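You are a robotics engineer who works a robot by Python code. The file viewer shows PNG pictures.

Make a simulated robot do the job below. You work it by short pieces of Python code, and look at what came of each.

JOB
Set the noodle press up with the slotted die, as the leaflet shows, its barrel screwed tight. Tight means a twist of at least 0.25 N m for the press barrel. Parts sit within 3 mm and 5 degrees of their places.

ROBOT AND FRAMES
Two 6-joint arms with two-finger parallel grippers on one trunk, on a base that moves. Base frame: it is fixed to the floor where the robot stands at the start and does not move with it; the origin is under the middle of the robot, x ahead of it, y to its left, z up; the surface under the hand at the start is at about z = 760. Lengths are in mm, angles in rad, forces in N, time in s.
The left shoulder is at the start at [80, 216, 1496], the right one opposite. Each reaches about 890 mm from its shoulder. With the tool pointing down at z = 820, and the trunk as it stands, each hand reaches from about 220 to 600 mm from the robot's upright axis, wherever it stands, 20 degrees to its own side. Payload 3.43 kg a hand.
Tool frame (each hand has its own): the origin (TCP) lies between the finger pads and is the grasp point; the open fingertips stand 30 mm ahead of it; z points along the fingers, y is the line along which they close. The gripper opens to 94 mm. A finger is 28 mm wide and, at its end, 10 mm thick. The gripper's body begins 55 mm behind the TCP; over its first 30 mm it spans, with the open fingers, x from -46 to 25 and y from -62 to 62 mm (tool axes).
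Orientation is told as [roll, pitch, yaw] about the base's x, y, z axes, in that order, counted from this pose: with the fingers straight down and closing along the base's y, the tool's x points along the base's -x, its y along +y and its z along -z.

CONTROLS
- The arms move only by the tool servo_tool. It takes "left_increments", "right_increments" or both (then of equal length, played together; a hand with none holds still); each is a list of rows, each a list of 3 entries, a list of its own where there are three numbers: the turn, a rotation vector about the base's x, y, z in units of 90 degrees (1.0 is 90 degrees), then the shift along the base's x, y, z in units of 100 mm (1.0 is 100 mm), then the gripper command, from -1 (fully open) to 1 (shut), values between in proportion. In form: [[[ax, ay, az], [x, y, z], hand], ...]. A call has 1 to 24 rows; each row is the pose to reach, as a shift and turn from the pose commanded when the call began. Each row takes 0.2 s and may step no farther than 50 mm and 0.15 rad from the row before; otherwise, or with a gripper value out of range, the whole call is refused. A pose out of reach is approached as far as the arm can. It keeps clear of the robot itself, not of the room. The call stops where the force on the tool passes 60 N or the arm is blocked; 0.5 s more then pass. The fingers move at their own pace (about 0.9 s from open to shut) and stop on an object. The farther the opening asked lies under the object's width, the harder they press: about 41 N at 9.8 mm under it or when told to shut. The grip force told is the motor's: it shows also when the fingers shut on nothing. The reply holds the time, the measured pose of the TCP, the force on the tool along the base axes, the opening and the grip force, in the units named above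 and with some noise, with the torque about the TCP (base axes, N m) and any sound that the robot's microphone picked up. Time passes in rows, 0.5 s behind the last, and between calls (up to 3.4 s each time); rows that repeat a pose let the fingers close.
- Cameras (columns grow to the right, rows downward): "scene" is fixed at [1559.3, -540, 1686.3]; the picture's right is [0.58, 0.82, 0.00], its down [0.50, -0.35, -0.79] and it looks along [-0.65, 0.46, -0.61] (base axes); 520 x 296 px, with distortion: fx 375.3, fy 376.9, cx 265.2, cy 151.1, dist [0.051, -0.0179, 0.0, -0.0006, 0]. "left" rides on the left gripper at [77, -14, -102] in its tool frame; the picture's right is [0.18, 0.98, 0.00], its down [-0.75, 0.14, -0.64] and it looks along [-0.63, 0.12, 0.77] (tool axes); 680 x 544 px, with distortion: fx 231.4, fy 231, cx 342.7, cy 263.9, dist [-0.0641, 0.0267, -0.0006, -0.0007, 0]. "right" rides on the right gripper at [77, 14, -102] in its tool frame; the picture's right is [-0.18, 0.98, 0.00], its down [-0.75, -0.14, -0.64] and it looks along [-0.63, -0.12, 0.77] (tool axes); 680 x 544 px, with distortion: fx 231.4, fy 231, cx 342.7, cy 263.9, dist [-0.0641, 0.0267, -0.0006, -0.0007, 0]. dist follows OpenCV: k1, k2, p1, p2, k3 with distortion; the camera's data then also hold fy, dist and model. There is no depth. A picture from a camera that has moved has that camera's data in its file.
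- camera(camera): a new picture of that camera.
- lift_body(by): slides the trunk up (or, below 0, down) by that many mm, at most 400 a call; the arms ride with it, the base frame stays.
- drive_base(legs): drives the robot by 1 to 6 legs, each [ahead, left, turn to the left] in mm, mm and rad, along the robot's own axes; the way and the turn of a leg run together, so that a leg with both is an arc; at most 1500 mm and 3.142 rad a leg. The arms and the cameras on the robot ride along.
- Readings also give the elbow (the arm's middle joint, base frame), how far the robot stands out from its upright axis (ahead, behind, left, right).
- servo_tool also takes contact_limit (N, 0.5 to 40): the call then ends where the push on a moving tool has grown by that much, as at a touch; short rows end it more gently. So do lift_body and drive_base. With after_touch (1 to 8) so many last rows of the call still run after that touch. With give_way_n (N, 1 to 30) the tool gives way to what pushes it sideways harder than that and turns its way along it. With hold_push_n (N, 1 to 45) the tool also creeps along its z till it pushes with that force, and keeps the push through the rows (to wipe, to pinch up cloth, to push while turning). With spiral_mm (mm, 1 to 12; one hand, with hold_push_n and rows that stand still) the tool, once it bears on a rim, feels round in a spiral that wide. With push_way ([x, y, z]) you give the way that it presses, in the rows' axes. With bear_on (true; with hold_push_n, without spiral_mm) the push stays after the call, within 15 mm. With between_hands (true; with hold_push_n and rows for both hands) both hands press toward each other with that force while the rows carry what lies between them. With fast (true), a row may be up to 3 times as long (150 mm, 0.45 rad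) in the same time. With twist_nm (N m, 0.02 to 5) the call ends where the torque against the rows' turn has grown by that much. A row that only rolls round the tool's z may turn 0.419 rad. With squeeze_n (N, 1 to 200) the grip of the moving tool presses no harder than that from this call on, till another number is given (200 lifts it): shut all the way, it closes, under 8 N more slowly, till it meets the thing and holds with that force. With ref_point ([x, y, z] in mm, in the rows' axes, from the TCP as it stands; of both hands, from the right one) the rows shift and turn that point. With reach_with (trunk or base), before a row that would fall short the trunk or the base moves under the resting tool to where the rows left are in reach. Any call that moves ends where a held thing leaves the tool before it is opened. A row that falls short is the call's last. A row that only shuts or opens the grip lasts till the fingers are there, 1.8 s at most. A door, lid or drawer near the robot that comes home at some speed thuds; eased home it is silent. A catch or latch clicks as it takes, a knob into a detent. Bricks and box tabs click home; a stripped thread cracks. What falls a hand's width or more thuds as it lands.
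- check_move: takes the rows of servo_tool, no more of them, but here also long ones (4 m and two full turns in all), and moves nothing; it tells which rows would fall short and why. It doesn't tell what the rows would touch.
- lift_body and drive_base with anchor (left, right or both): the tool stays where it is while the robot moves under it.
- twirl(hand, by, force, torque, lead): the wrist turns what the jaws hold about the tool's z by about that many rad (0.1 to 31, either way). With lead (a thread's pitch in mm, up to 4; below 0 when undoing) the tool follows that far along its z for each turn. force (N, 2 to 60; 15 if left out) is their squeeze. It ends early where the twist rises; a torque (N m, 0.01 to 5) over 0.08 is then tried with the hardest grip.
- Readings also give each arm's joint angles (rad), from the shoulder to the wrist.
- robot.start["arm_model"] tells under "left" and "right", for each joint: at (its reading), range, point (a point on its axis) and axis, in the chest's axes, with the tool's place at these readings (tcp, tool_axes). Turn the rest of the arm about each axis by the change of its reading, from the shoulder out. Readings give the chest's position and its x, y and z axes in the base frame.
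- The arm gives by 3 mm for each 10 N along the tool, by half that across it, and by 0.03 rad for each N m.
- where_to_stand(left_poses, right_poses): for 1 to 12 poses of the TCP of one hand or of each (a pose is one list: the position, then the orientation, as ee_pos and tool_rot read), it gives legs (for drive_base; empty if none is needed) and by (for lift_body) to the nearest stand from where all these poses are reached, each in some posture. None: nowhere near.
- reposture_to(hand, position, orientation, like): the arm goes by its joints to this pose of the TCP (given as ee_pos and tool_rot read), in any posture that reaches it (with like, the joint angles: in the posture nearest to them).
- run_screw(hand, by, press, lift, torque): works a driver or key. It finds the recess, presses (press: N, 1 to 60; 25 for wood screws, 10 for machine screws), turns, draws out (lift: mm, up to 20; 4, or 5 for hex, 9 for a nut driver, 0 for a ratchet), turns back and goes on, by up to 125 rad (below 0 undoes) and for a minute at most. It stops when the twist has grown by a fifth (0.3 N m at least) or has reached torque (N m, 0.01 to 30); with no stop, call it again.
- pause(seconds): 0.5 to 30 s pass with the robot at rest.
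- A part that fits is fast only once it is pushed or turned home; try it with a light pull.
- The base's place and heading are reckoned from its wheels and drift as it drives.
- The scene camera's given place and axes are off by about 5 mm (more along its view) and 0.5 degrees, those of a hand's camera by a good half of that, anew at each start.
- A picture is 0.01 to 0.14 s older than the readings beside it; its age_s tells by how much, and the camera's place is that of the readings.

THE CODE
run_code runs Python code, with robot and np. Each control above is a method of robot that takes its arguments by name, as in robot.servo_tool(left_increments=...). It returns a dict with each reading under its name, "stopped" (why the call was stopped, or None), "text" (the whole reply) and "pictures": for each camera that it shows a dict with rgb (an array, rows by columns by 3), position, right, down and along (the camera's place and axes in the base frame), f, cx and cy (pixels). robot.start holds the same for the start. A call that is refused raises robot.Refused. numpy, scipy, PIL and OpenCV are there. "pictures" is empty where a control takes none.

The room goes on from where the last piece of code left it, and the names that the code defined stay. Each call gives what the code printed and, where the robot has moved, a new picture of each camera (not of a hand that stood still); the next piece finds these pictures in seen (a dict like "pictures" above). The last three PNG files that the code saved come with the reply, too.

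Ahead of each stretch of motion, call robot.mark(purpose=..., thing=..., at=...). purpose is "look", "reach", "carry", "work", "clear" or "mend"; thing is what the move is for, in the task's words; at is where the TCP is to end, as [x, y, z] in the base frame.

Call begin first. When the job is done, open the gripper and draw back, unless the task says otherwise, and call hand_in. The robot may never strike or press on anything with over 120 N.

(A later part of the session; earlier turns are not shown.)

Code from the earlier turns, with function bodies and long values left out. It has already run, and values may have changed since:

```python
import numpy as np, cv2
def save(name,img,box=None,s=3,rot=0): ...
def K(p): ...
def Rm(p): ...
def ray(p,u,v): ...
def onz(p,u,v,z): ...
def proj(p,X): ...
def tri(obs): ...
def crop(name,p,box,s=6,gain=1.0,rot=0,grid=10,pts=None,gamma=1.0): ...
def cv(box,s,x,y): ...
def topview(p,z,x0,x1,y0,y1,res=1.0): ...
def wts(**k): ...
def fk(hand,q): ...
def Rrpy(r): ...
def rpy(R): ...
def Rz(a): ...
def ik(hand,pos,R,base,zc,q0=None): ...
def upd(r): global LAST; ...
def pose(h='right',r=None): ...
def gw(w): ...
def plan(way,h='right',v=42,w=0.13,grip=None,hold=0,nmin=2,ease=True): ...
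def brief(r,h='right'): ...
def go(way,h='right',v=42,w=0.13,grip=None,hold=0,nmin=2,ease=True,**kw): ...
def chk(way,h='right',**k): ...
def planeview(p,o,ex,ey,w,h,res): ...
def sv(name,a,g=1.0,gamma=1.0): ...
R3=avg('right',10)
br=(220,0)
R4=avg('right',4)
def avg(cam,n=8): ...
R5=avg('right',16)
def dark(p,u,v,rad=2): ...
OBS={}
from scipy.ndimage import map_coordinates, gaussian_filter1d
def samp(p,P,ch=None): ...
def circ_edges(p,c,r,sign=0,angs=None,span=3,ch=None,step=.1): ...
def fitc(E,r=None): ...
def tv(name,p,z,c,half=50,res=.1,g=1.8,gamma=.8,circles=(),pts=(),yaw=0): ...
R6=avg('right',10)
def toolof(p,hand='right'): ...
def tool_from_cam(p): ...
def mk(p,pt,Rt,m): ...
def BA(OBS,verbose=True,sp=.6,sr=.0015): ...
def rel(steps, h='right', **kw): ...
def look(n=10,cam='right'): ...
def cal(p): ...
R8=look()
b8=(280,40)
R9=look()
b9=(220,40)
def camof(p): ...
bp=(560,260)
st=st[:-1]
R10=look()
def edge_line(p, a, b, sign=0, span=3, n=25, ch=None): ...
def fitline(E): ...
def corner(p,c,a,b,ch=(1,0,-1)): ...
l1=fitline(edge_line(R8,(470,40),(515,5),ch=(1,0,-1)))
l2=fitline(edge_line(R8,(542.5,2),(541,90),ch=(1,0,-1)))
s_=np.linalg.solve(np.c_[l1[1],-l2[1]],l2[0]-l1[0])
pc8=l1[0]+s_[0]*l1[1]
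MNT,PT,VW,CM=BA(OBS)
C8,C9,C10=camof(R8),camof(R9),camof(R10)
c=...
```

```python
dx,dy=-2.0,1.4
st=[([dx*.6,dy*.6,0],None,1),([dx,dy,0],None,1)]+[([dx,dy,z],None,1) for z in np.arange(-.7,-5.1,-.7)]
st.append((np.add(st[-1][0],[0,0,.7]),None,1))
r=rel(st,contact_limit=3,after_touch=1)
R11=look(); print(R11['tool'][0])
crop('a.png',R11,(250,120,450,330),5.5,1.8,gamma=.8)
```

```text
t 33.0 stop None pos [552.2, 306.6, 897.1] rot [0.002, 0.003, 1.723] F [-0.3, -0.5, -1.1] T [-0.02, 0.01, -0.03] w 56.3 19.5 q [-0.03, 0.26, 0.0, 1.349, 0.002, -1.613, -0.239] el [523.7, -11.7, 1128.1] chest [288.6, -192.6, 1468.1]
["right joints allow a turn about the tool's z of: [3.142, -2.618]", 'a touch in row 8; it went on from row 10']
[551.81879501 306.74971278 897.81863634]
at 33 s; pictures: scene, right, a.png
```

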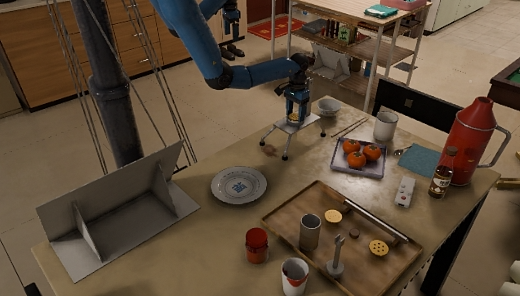

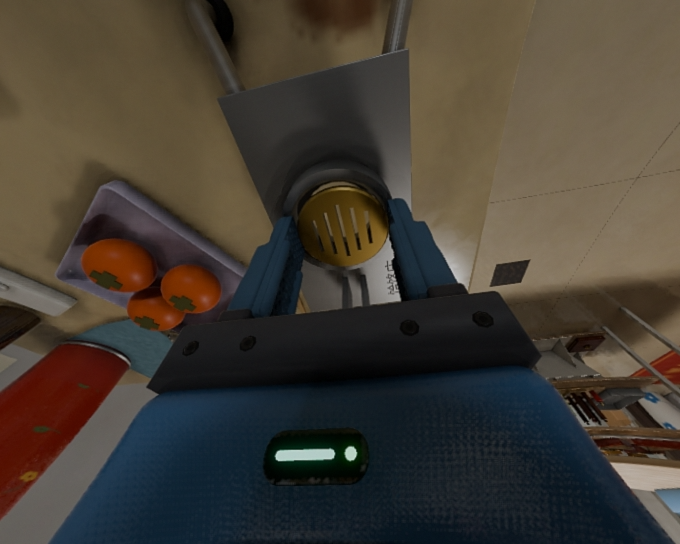

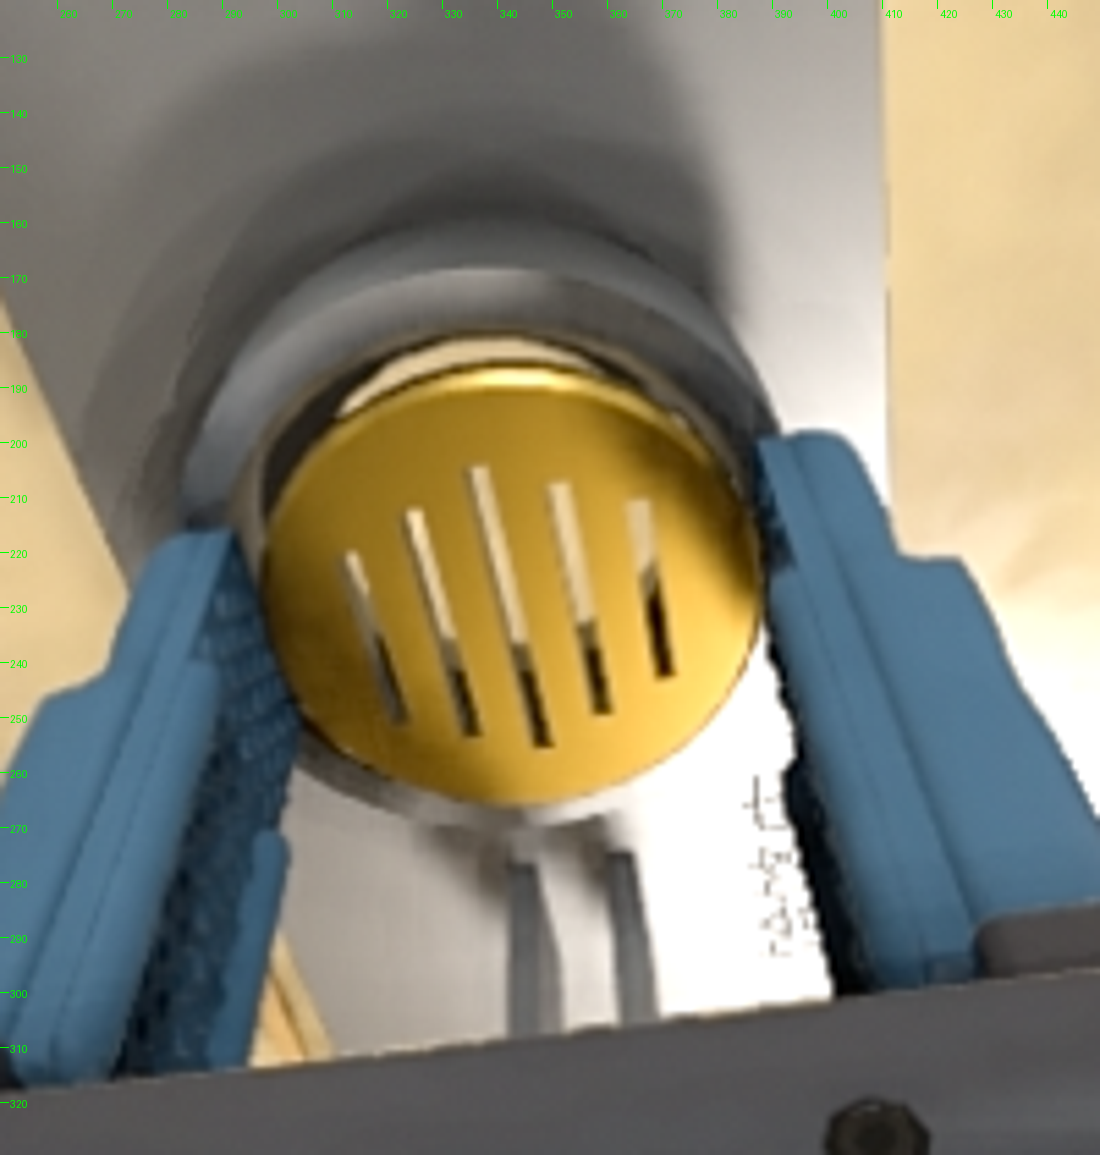

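```python
robot.mark(purpose='clear',thing='slotted die',at=[553,306,898])
r=rel([([.7,-.2,0],None,1),([.7,-.2,0],None,1),([.7,-.2,0],None,gw(68)),([.7,-.2,0],None,gw(68))])
R12=look(); print(R12['tool'][0])
crop('a.png',R12,(250,120,450,330),5.5,1.8,gamma=.8)
C12=cal(R12)
tv('b.png',C12,857,[553.4,306.3],50,.1,g=1.7,circles=[(553.4,306.3,28)])
```

```text
t 34.3 stop None pos [553.4, 306.8, 897.2] rot [0.002, 0.005, 1.723] F [0.4, -0.5, -0.2] T [-0.02, -0.04, -0.01] w 68.3 0.0 q [-0.026, 0.262, 0.0, 1.344, 0.002, -1.611, -0.243] el [526.6, -10.7, 1126.5] chest [288.5, -192.8, 1468.1]
["right joints allow a turn about the tool's z of: [3.142, -2.618]"]
[553.58409058 306.86176881 896.5153068 ]
at 34 s; pictures: scene, right, a.png, b.png
```

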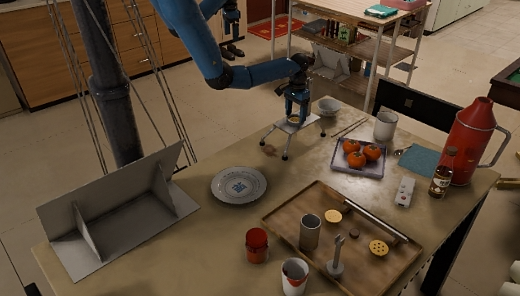

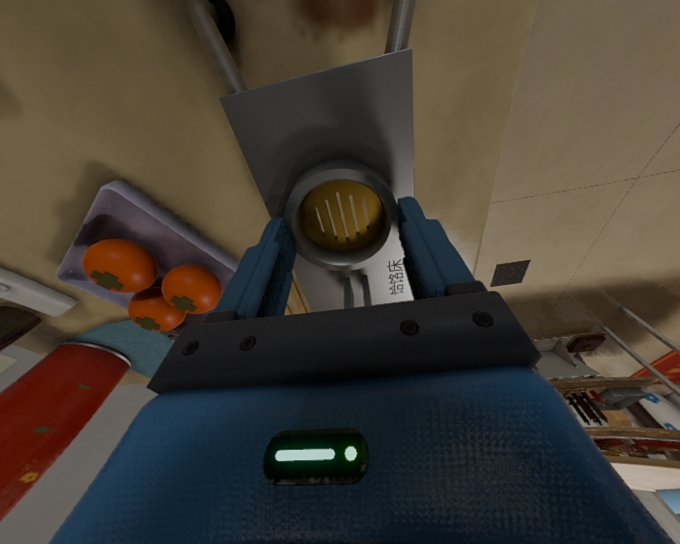

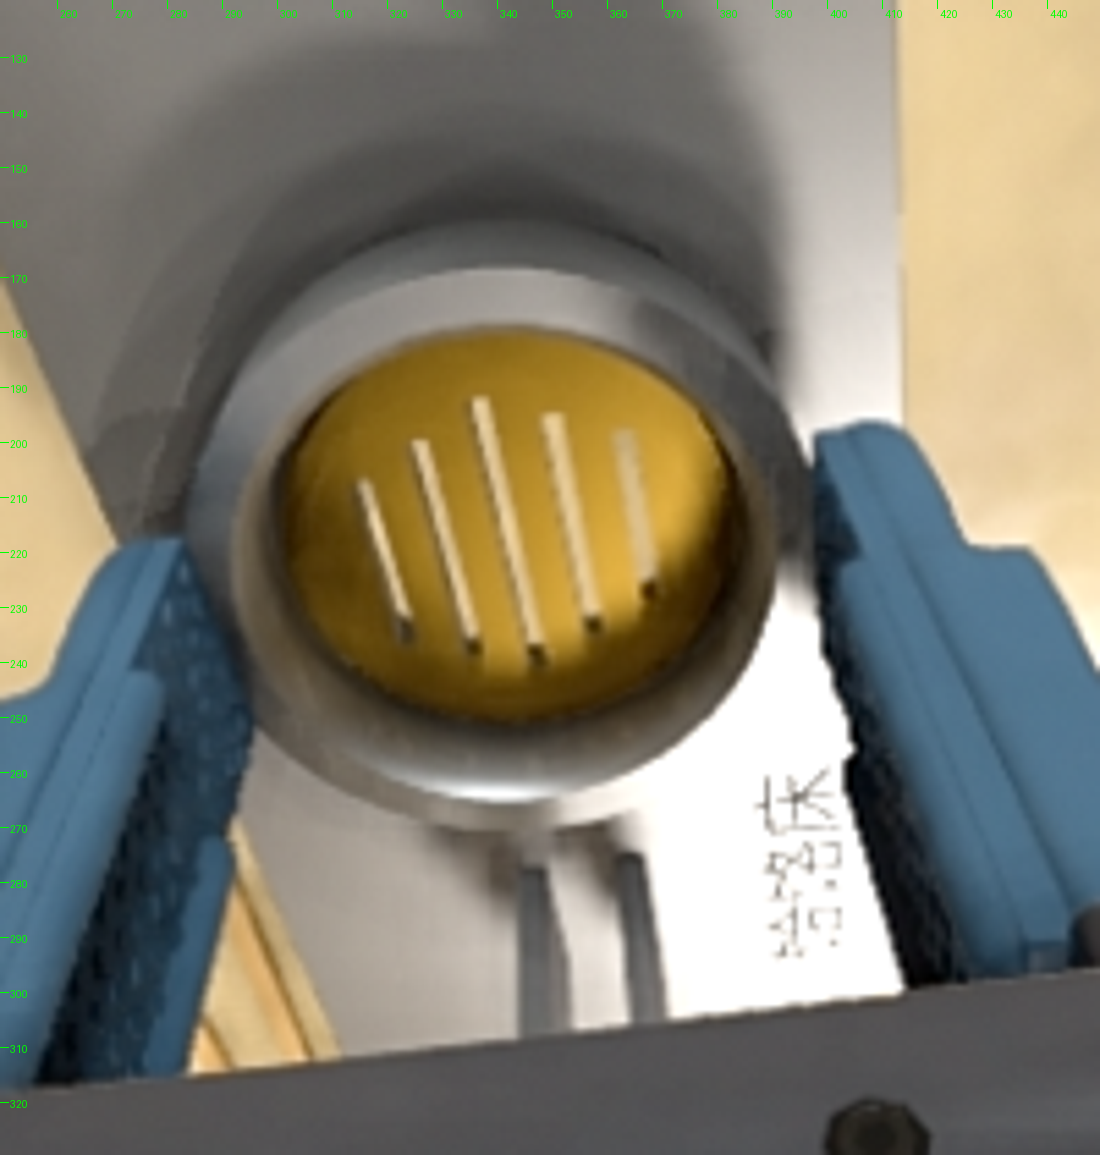

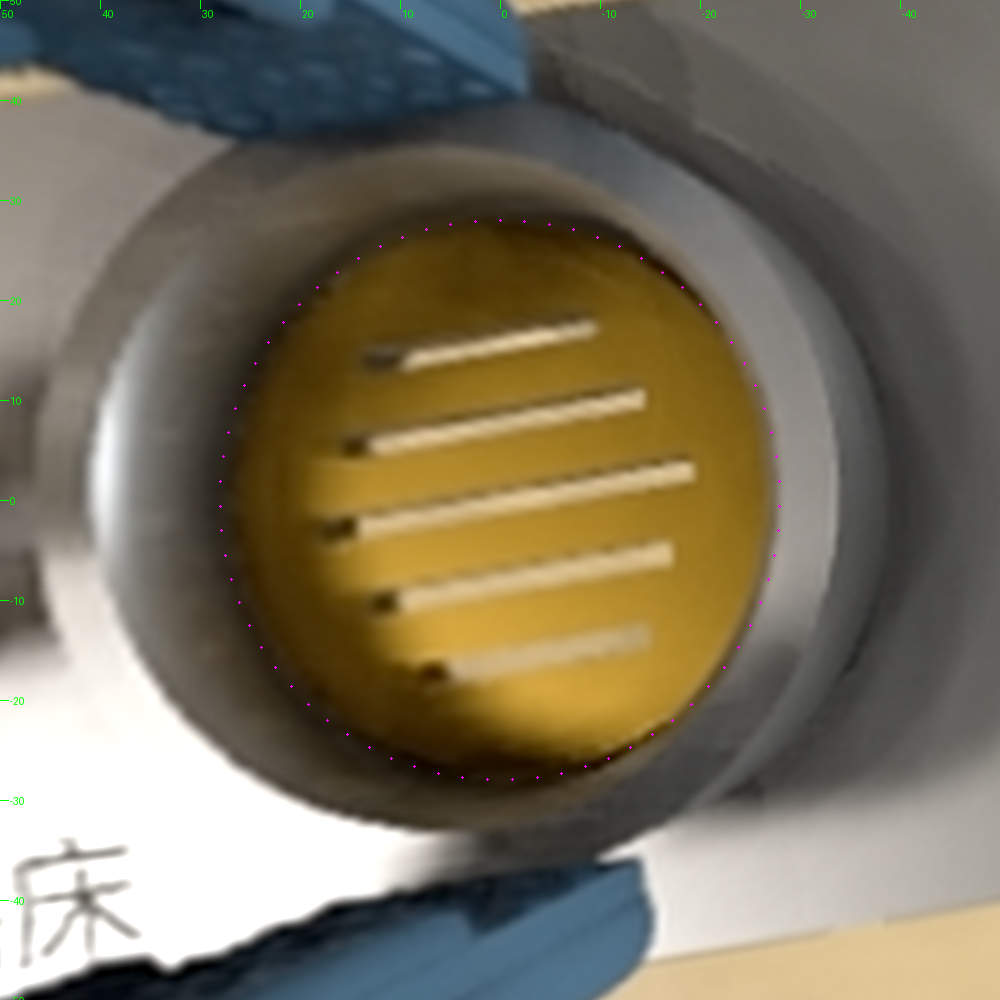

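```python
C3,C4,C5,C6=[camof(p) for p in (R3,R4,R5,R6)]
def ridge_circ(p,c,r,angs,span=3,step=.1):
    angs=np.radians(angs); rs=np.arange(r-span,r+span,step)
    P=np.array(c,float)+np.stack([np.cos(angs)[:,None]*rs,np.sin(angs)[:,None]*rs,0*angs[:,None]*rs],-1)
    g=gaussian_filter1d(samp(p,P,[0,.3,1]),2,axis=1); i=g.argmax(1); ok=(i>1)&(i<len(rs)-2)
    return P[np.arange(len(angs)),i][ok]
for z in (858,862,866,870):
    out=[]
    for C in (C3,C4,C5):
        c=onz(C3,*cv(br,5,183,815),z)
        for it in range(4):
            E=ridge_circ(C,c,27,np.arange(0,360,5),span=6-it); uv=proj(C,E); E=E[uv[:,0]>3]; x,e=fitc(E); c=[x[0],x[1],z]
        out.append(x.round(1).tolist()+[round(e,2)])
    print(z,out)
crop('a.png',R5,(0,30,240,230),6,2.4,gamma=.8,grid=20)
crop('b.png',R6,(0,30,240,280),5,2.4,gamma=.8,grid=20)
```

```text
858 [[1022.7, 2.9, 28.9, np.float64(0.12)], [1021.0, 2.6, 28.7, np.float64(0.1)], [1022.2, -3.0, 29.3, np.float64(0.11)]]
862 [[1021.6, 4.3, 28.6, np.float64(0.16)], [1020.7, 4.5, 28.4, np.float64(0.1)], [1021.4, 1.2, 28.9, np.float64(0.11)]]
866 [[1020.5, 5.8, 28.3, np.float64(0.21)], [1020.4, 6.2, 28.1, np.float64(0.14)], [1020.6, 5.8, 28.0, np.float64(0.09)]]
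870 [[1019.4, 7.3, 28.0, np.float64(0.21)], [1020.2, 8.1, 27.7, np.float64(0.11)], [1019.9, 10.5, 27.1, np.float64(0.08)]]
at 34 s; pictures: a.png, b.png
```

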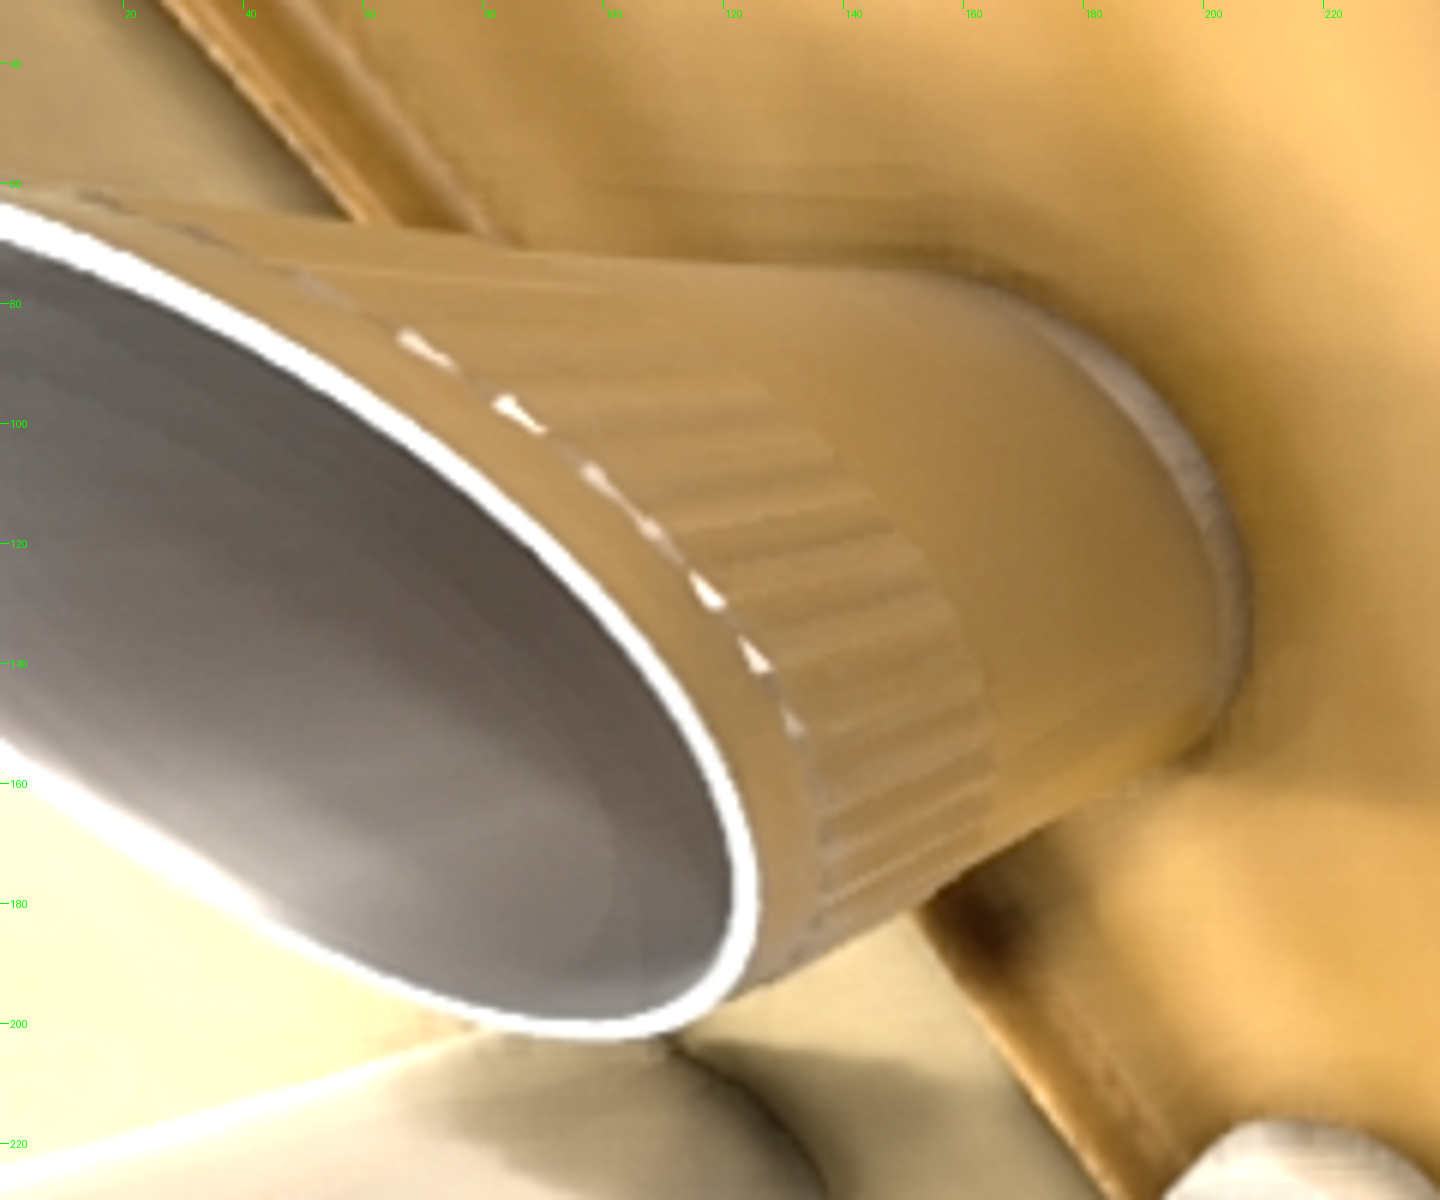

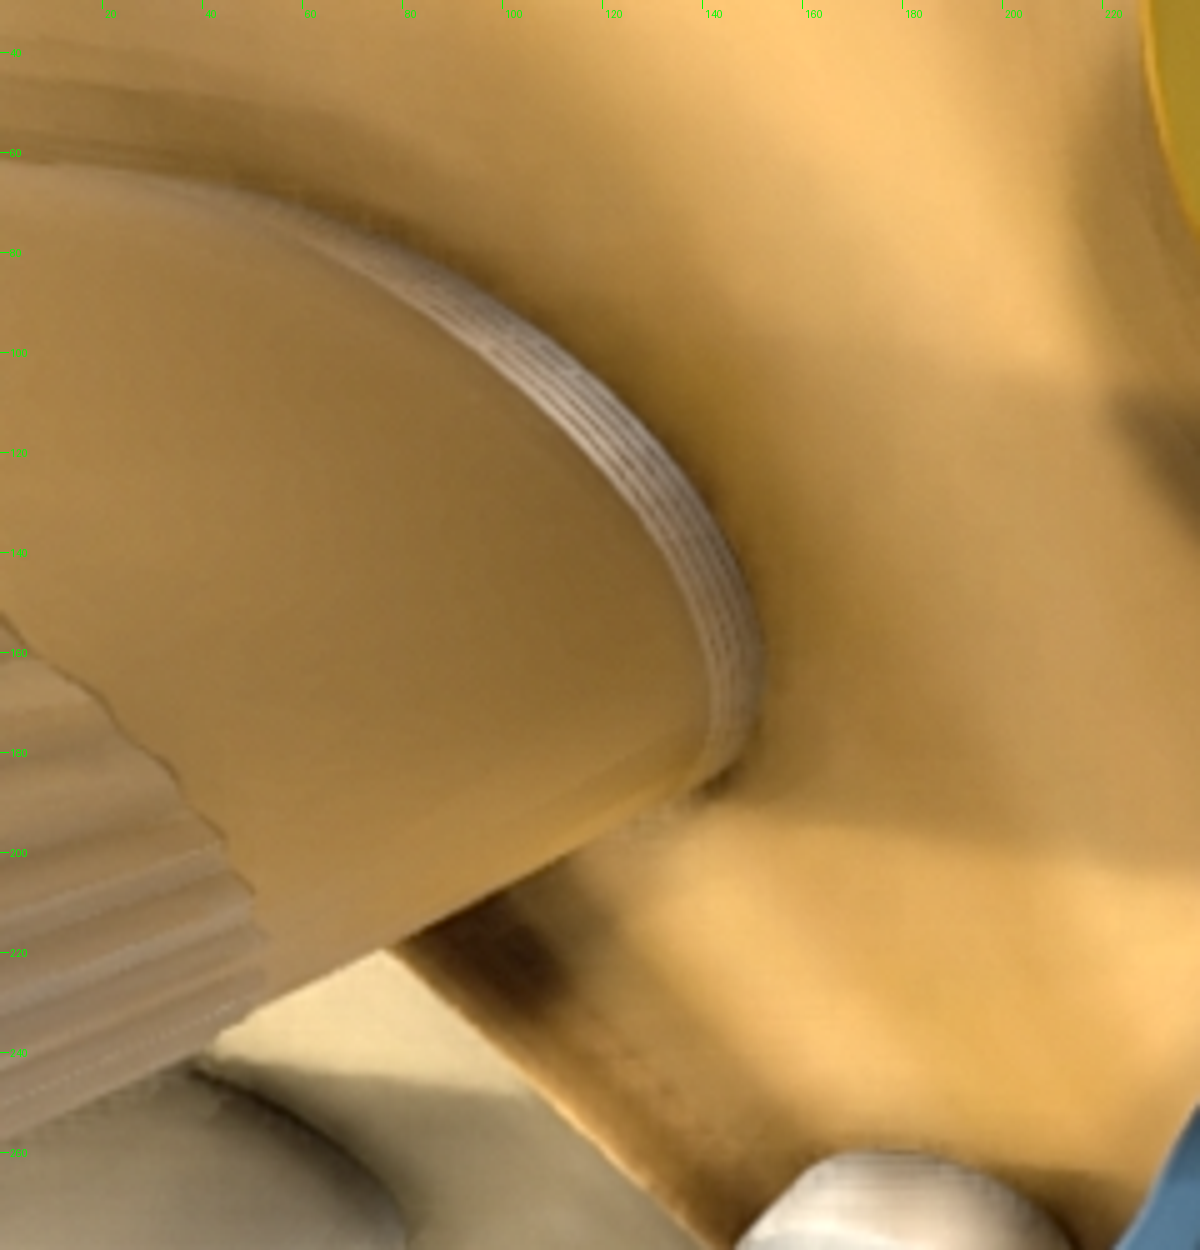

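```python
robot.mark(purpose='reach',thing='press barrel',at=[1020.5,6,880])
way=[([556,296,935],[0,0,1.72]),([640,235,975],[0,0,1.45]),([930,55,965],[0,0,.5]),([1020.5,6,925],[0,0,.28])]
chk(way)
r=go(way,grip=gw(78))
R13=look(); print(R13['tool'][0]); C13=cal(R13)
for z in (864,866,868):
    c=[1020.5,6,z]
    for it in range(4):
        E=ridge_circ(C13,c,28,np.arange(0,360,5),span=5-it); x,e=fitc(E); c=[x[0],x[1],z]
    print(z,x.round(2),e)
crop('a.png',R13,(230,100,470,330),5,1.8,gamma=.8,grid=20)
```

```text
17 every row is in reach
t 38.2 stop None pos [1020.1, 5.4, 926.3] rot [0.002, -0.005, 0.282] F [0.4, -0.8, -0.3] T [0.0, 0.01, -0.02] w 78.4 0.0 q [1.175, 0.51, 0.0, 1.052, 0.002, -1.557, -0.003] el [714.9, -80.3, 1170.2] chest [290.1, -192.8, 1469.5]
["right joints allow a turn about the tool's z of: [2.967, -2.967]"]
[1020.11646956    5.7391303   925.78981925]
864 [1022.59    5.61   28.39] 0.1401691005857586
866 [1021.62    5.48   28.06] 0.1656715710701846
868 [1020.63    5.39   27.71] 0.15864701394459502
at 38 s; pictures: scene, right, a.png
```

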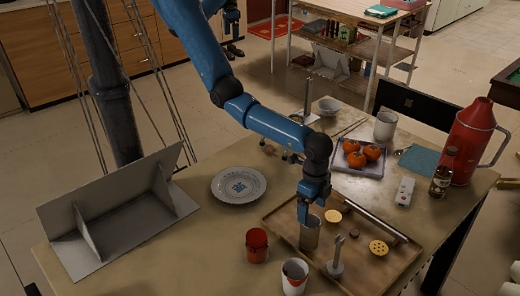

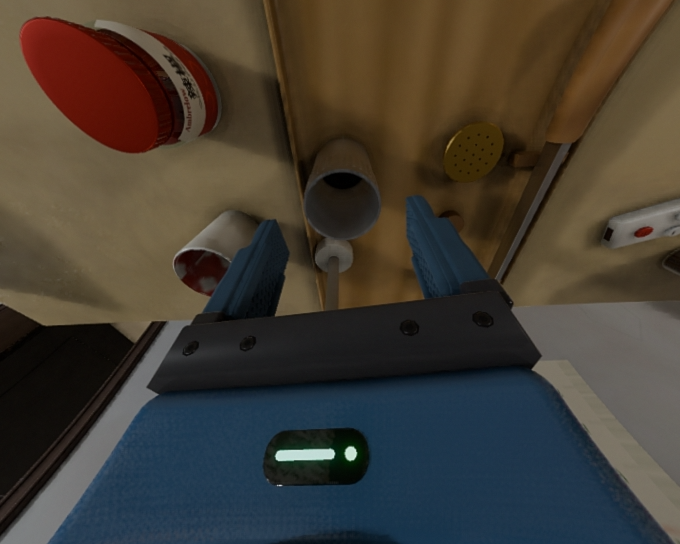

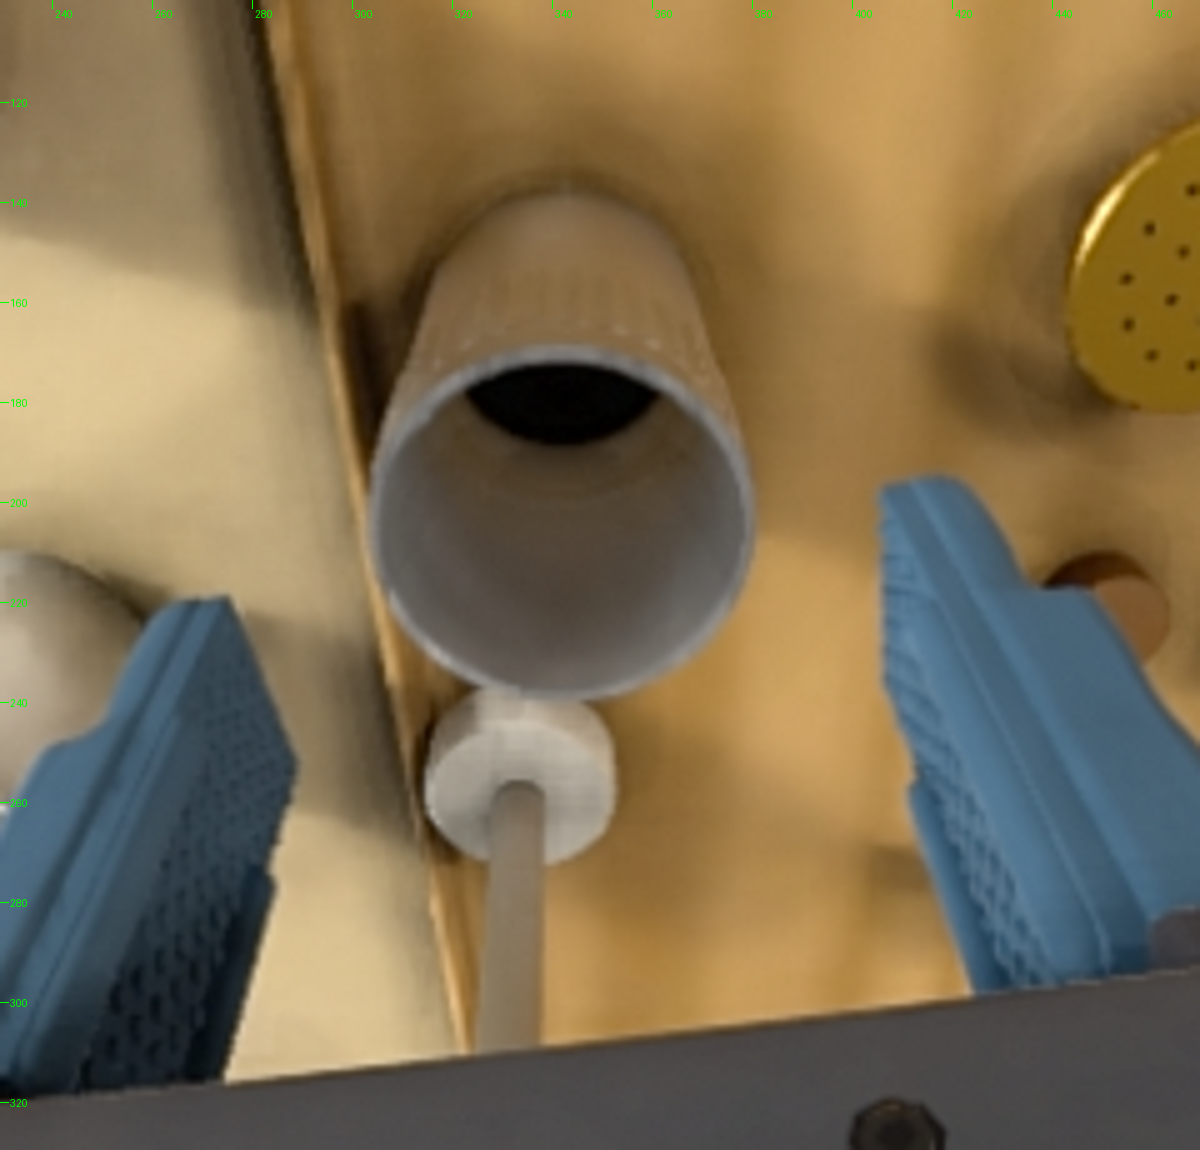

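```python
for z in (760,763,766):
    Q=np.array([onz(C13,*cv((230,100),5,*q),z) for q in [(565,445),(500,428),(470,398),(630,425),(657,398)]]); print(z,np.linalg.norm(Q[:,:2]-[1021.4,5.5],axis=1).round(1), np.linalg.norm(onz(C13,*cv((230,100),5,565,182),z)[:2]-[1021.4,5.5]).round(1))
pc=R13['tool'][0]; d=np.array([1021.4,5.5,880])-pc; w=np.array([-.002,.004,0])
r=rel([(d*[.6,.6,.25],w,gw(76)),(d*[1,1,.65],w,gw(72)),(d*[1,1,.92],w,gw(70)),(d,w,gw(68)),(d,w,gw(68)),(d,w,1),(d,w,1)],squeeze_n=25)
R14=look(); print(R14['tool'][0])
crop('a.png',R14,(250,130,450,330),5.5,1.8,gamma=.8)
```

```text
760 [28.2 28.1 27.1 28.3 27.7] 28.6
763 [27.  27.  26.2 27.2 26.9] 29.1
766 [25.8 25.9 25.4 26.2 26.1] 29.7
t 40.3 stop None pos [1020.9, 4.4, 879.6] rot [0.004, -0.003, 0.283] F [0.3, 1.1, 0.5] T [0.04, -0.05, 0.04] w 57.1 24.7 q [1.178, 0.553, 0.0, 0.833, 0.003, -1.384, -0.009] el [725.5, -80.3, 1179.5] chest [290.4, -192.5, 1469.5]
["right joints allow a turn about the tool's z of: [2.967, -2.967]"]
[1021.05642676    5.13392636  879.5357282 ]
at 40 s; pictures: scene, right, a.png
```

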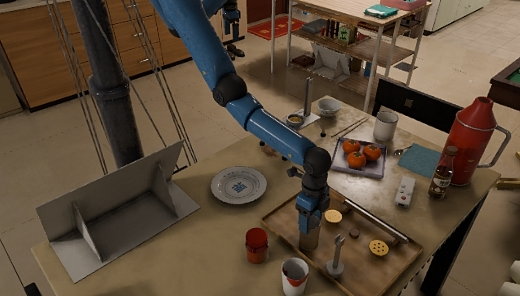

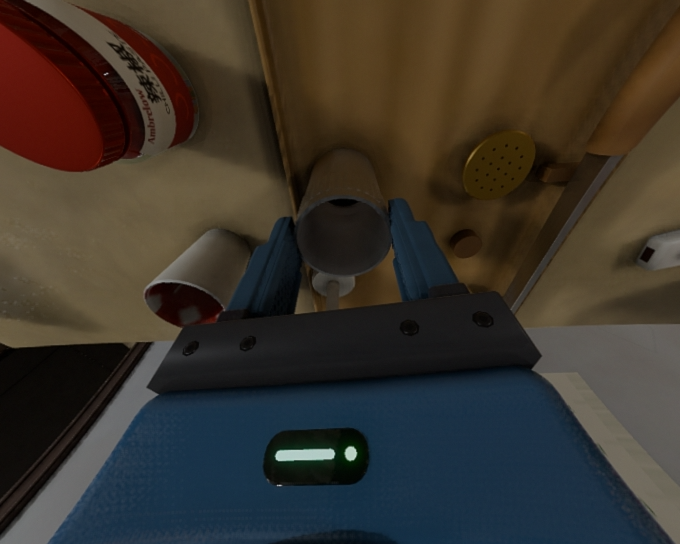

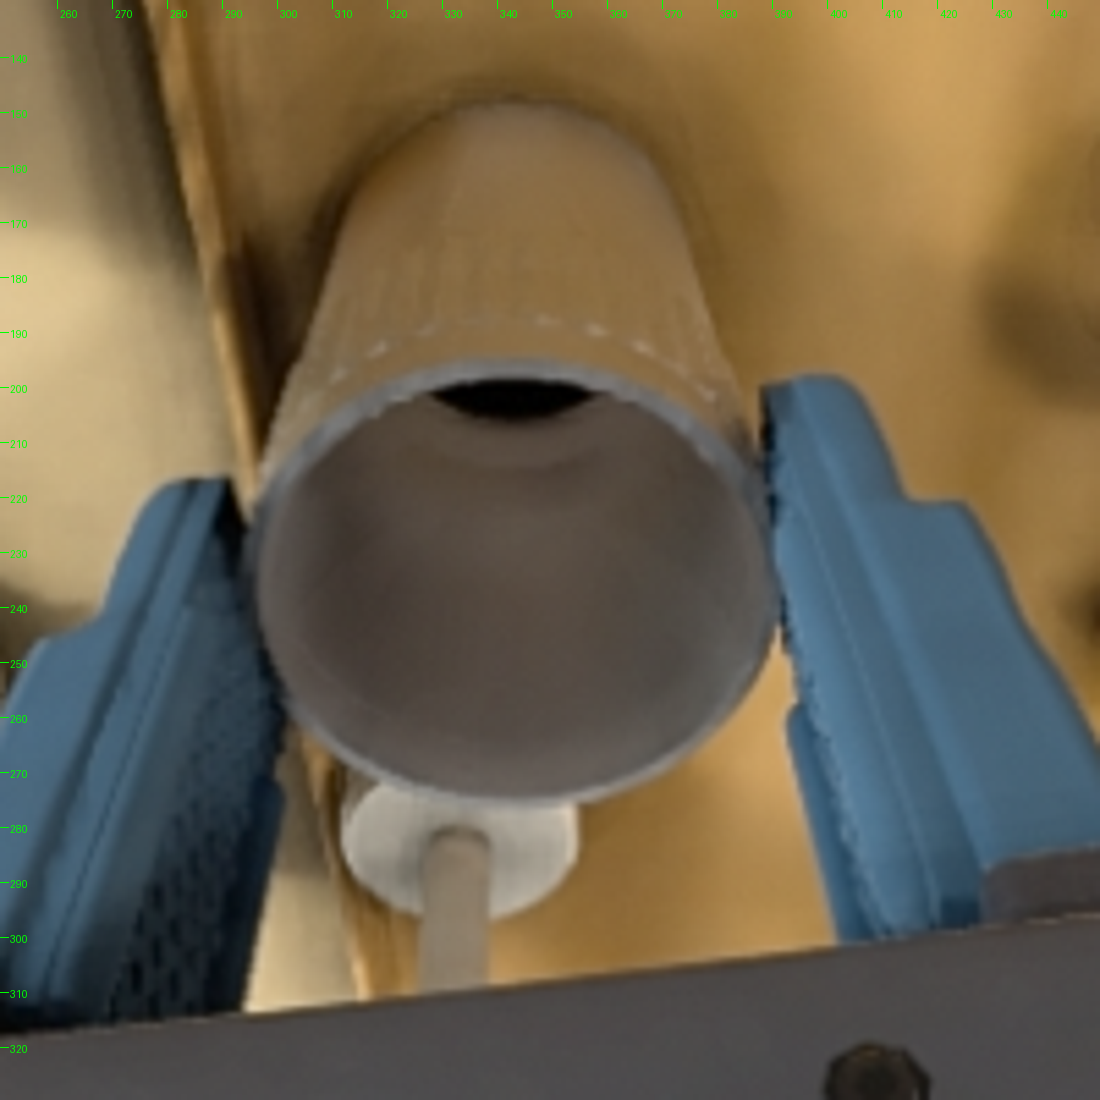

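```python
robot.mark(purpose='carry',thing='press barrel',at=[553.4,306.3,980])
way=[([1019,7,915],[0,0,.3]),([910,100,985],[0,0,.7]),([650,275,1005],[0,0,1.5]),([553.4,305.5,1000],[0,0,1.72])]
chk(way,v=38)
r=go(way,v=38,hold=1)
R15=look(); print(R15['tool'][0],rpy(R15['tool'][1])); C15=cal(R15)
crop('a.png',R15,(250,100,450,330),5.5,1.8,gamma=.8)
ct=mk(R15,np.zeros(3),np.eye(3),MNT); ct14=mk(R14,np.zeros(3),np.eye(3),MNT)
for C in (ct14,ct):
  for z in (13.5,):
    c=[0,0,z]
    for it in range(3):
        E=ridge_circ(C,c,28,np.r_[np.arange(-60,61,5),np.arange(120,241,5)],span=2.5); x,e=fitc(E); c=[x[0],x[1],z]
    print(z,x.round(2),e)
```

```text
19 every row is in reach
t 45.2 stop None pos [553.5, 304.2, 1001.1] rot [-0.004, 0.005, 1.716] F [0.0, -0.1, -3.2] T [-0.02, 0.0, 0.03] w 57.1 25.0 q [-0.03, 0.281, 0.0, 1.648, -0.005, -1.932, -0.234] el [522.4, -1.2, 1131.8] chest [290.4, -192.3, 1469.5]
["right joints allow a turn about the tool's z of: [3.142, -2.618]"]
[ 552.82236057  304.63858356 1001.11944248] [-0.00317826  0.00441313  1.71619789]
13.5 [-0.34  0.24 28.18] 0.5039746418948834
13.5 [-0.13  0.42 28.05] 0.1660273108406134
at 45 s; pictures: scene, right, a.png
```

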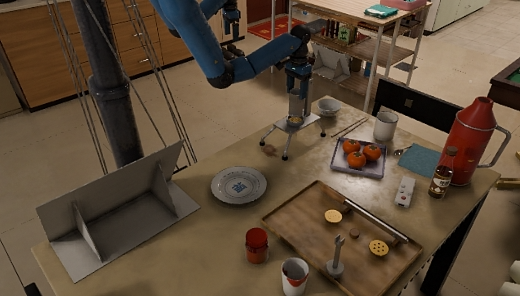

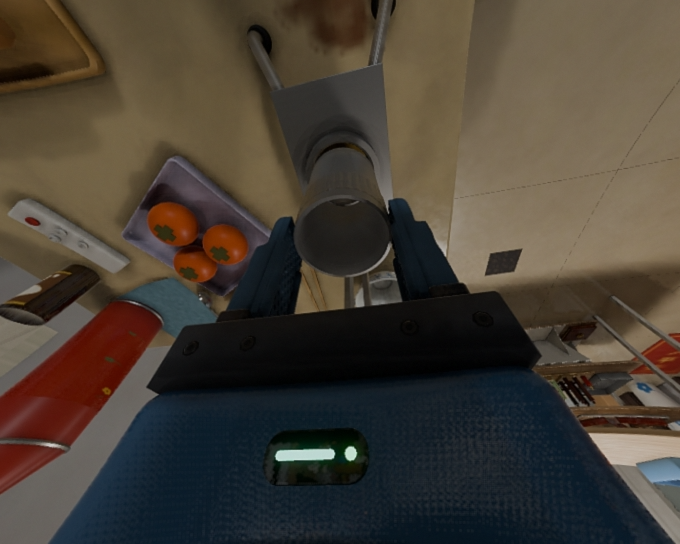

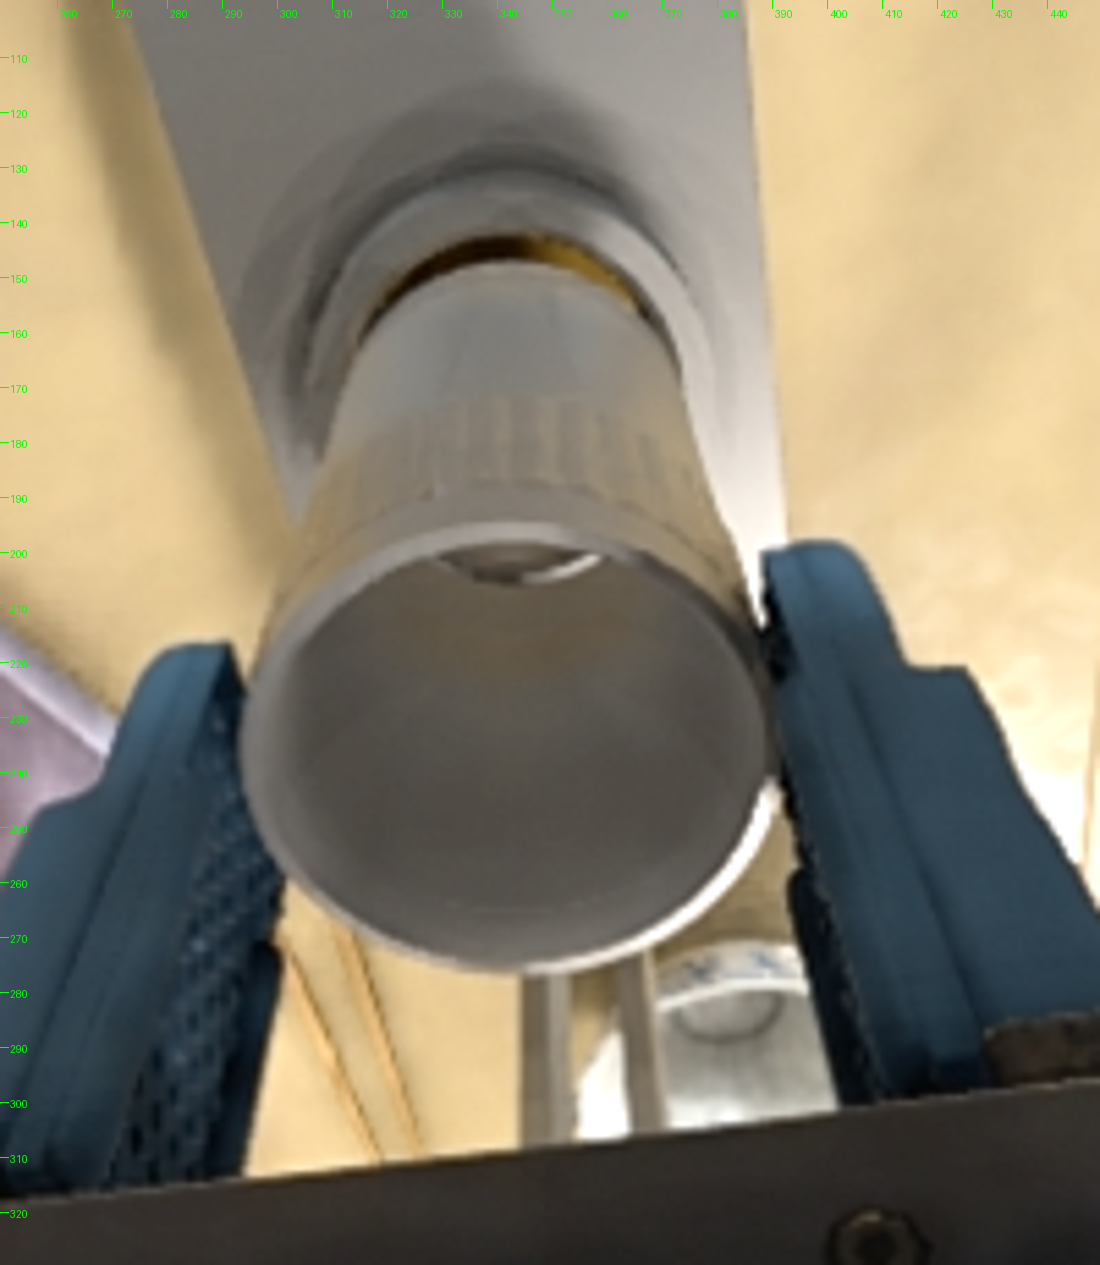

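```python
def stand_from(p):
    C=cal(p); a=proj(C,PT['pA'])[0]; c=proj(C,PT['pC'])[0]; b=proj(C,PT['pB'])[0]; dd=proj(C,PT['pB']+PT['pC']-PT['pA'])[0]
    A=corner(p,a,a+(c-a)*.45,a+(b-a)*.3); Cc=corner(p,c,c+(a-c)*.55,c+(dd-c)*.3)
    A3=onz(C,*A,851.3); C3_=onz(C,*Cc,851.3); return A3,C3_
for p in (R12,R15):
    A3,C3_=stand_from(p); m=(A3+C3_)/2; ang=np.arctan2(*(A3-C3_)[1::-1])+np.pi/2
    print(A3.round(1),C3_.round(1),m.round(2),round(ang,4),np.linalg.norm(A3-C3_).round(2))
b15=(250,100)
for z in (867,):
    E=circ_edges(C15,[553.4,306.3,z],31.5,1,span=2,angs=np.arange(240,320,3)); print(fitc(E,31.5))
    E=circ_edges(cal(R12),[553.4,306.3,z],31.5,1,span=2,angs=np.r_[np.arange(240,320,3),np.arange(120,200,3)]); print(fitc(E,31.5),fitc(E))
zb=R15['tool'][0][2]-116.5
E=circ_edges(C15,[553.2,304.3,zb],29,-1,span=2,angs=np.arange(235,325,3),ch=[0,0,1]); print(zb,fitc(E,29))
```

```text
[616.1 235.3 851.3] [518.1 219.  851.3] [567.08 227.16 851.3 ] 1.7362 99.31
[615.8 234.5 851.3] [517.5 218.1 851.3] [566.69 226.28 851.3 ] 1.736 99.67
(array([563.34139781, 248.09277713,  10.89185574]), np.float64(2.7175283324175012))
(array([553.89652407, 306.66901652,  27.00239595]), np.float64(0.13545740474014423)) (array([553.55695268, 306.51624751,  31.24119563]), np.float64(0.23811386029885284))
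884.6194424834357 (array([561.03924175, 251.28221365,  11.15676647]), np.float64(3.438209332651363))
at 45 s; pictures: none, as the robot has not moved
```

```python
dx,dy=.4,1.4; w=np.array([-.002,-.002,0])
st=[([dx*.6,dy*.6,-6],w*.5,1),([dx,dy,-13],w,1)]+[([dx,dy,z],w,1) for z in np.arange(-15,-32.1,-1.25)]
r=rel(st,contact_limit=5)
R16=look(); print(R16['tool'][0],rpy(R16['tool'][1]))
crop('a.png',R16,(250,100,450,330),5.5,1.8,gamma=.8)
```

```text
t 48.1 stop stopped in row 11 (right hand): the force on the tool changed by as much as was asked; the commanded pose now lies on the row's line, as far along as the tool got pos [553.5, 306.6, 976.6] rot [-0.002, 0.007, 1.718] F [0.8, -0.5, -4.6] T [-0.11, 0.1, 0.02] w 57.1 24.5 q [-0.028, 0.272, 0.0, 1.58, -0.003, -1.857, -0.237] el [523.6, -7.7, 1129.3] chest [290.4, -192.3, 1469.5]
["right joints allow a turn about the tool's z of: [3.142, -2.618]", "stopped in row 11 (right hand): the force on the tool changed by as much as was asked; the commanded pose now lies on the row's line, as far along as the tool got"]
[554.12501126 306.96315401 976.32399796] [-1.24506698e-03  6.48332556e-03  1.71615774e+00]
at 48 s; pictures: scene, right, a.png
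```

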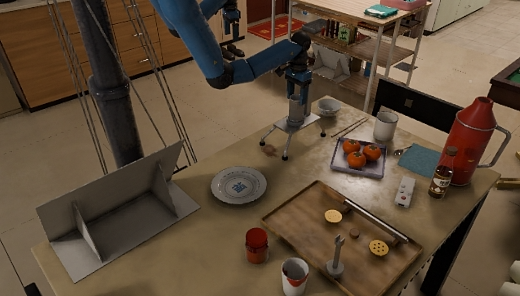

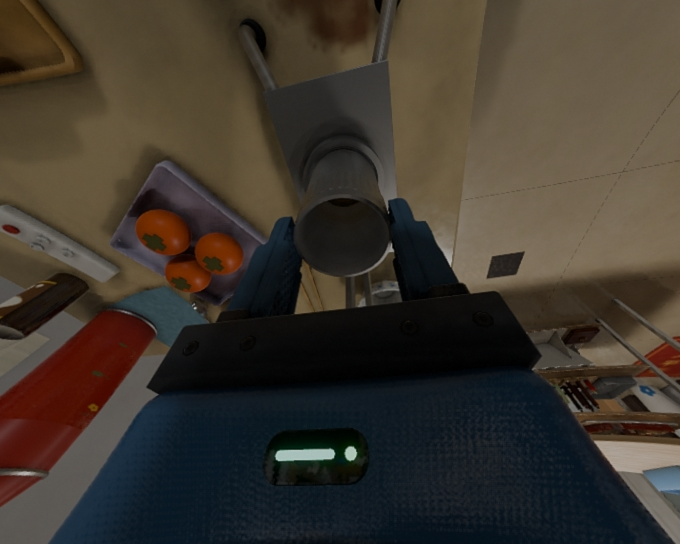

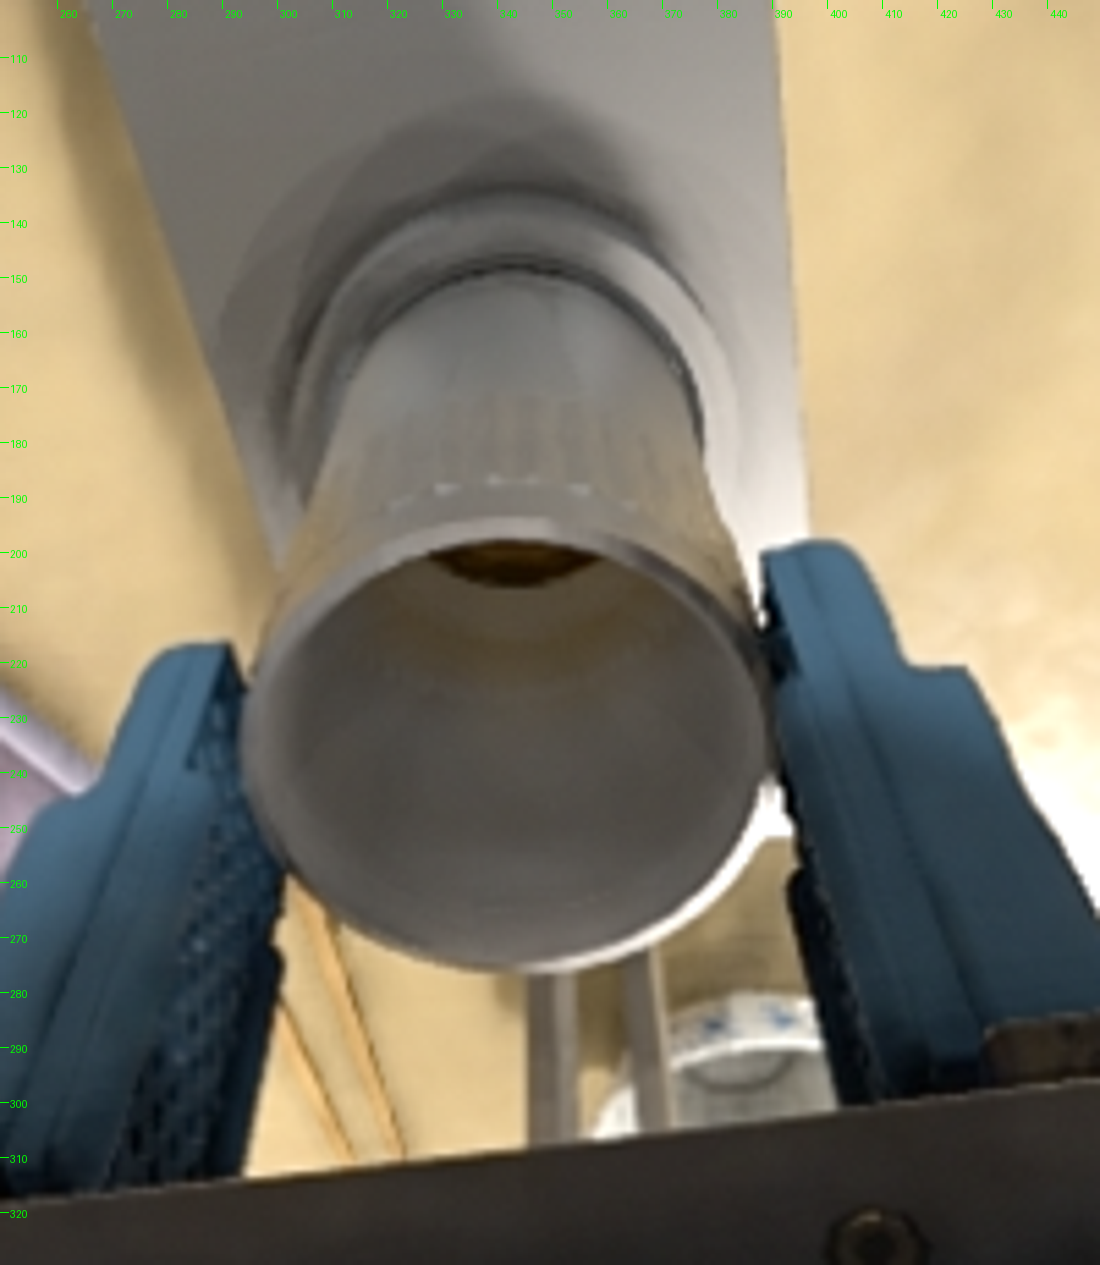

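```python
def fcam(w): return mk(R3,np.array([0,-w/2,0.]),np.eye(3),MNT)
for nm,a,b in [('block outer',cv((170,170),4,1405,425),cv(b9,4.5,1090,1097)),('block inner',cv((170,170),4,1255,445),cv(b9,4.5,935,1108)),('finger step',cv((170,170),4,1178,183),cv(b9,4.5,920,818)),('tip',(418.7,194.3),cv(b9,4.5,755,722))]:
    print(nm,*tri([(fcam(94),*a),(fcam(56.3),*b)]))
# post top from verticality
foot=[onz(C8,*cv(b8,3.5,*q),851.3) for q in [(722,555),(735,549),(775,531),(788,526),(735,607)]]; print(np.round(foot,1))
for z in (1017,1018,1019,1020):
  print('post top',[onz(C8,*cv(bp,9,*q),z).round(1) for q in [(690,635),(775,625),(640,812),(1010,752)]])
C12=cal(R12); print([onz(C12,*cv((250,120),5.5,*q),851.3).round(1) for q in [(520,865),(548,863),(613,852),(641,850)]])
S6=avg('scene',8); crop('a.png',S6,(260,30,340,140),11,1.8,gamma=.8)
```

```text
block outer [ 17.00518348  15.33389699 -46.74073305] [array([-0. , -0.1]), array([0. , 0.1])]
block inner [ 14.77777177   4.90907958 -44.29060973] [array([-0.2, -1.1]), array([0.1, 1.1])]
finger step [15.34170481 14.64132439 -2.78938561] [array([0., 0.]), array([-0., -0.])]
tip [13.00069747  1.94858611 31.38631302] [array([0. , 0.3]), array([-0. , -0.3])]
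[[552.4 365.4 851.3]
 [548.5 364.9 851.3]
 [536.6 363.3 851.3]
 [532.9 363.2 851.3]
 [548.8 386.5 851.3]]
post top [array([ 549.7,  369.3, 1017. ]), array([ 546. ,  369.5, 1017. ]), array([ 544.8,  394. , 1017. ]), array([ 529.3,  390.7, 1017. ])]
post top [array([ 551.2,  367. , 1018. ]), array([ 547.6,  367.2, 1018. ]), array([ 546.4,  391.4, 1018. ]), array([ 531.1,  388.2, 1018. ])]
post top [array([ 552.7,  364.7, 1019. ]), array([ 549.1,  364.9, 1019. ]), array([ 547.9,  388.7, 1019. ]), array([ 532.9,  385.6, 1019. ])]
post top [array([ 554.2,  362.4, 1020. ]), array([ 550.7,  362.6, 1020. ]), array([ 549.5,  386.1, 1020. ]), array([ 534.6,  383. , 1020. ])]
[array([553.9, 365.1, 851.3]), array([549.5, 364.8, 851.3]), array([539.4, 362.8, 851.3]), array([535.1, 362.5, 851.3])]
at 48 s; pictures: a.png
```

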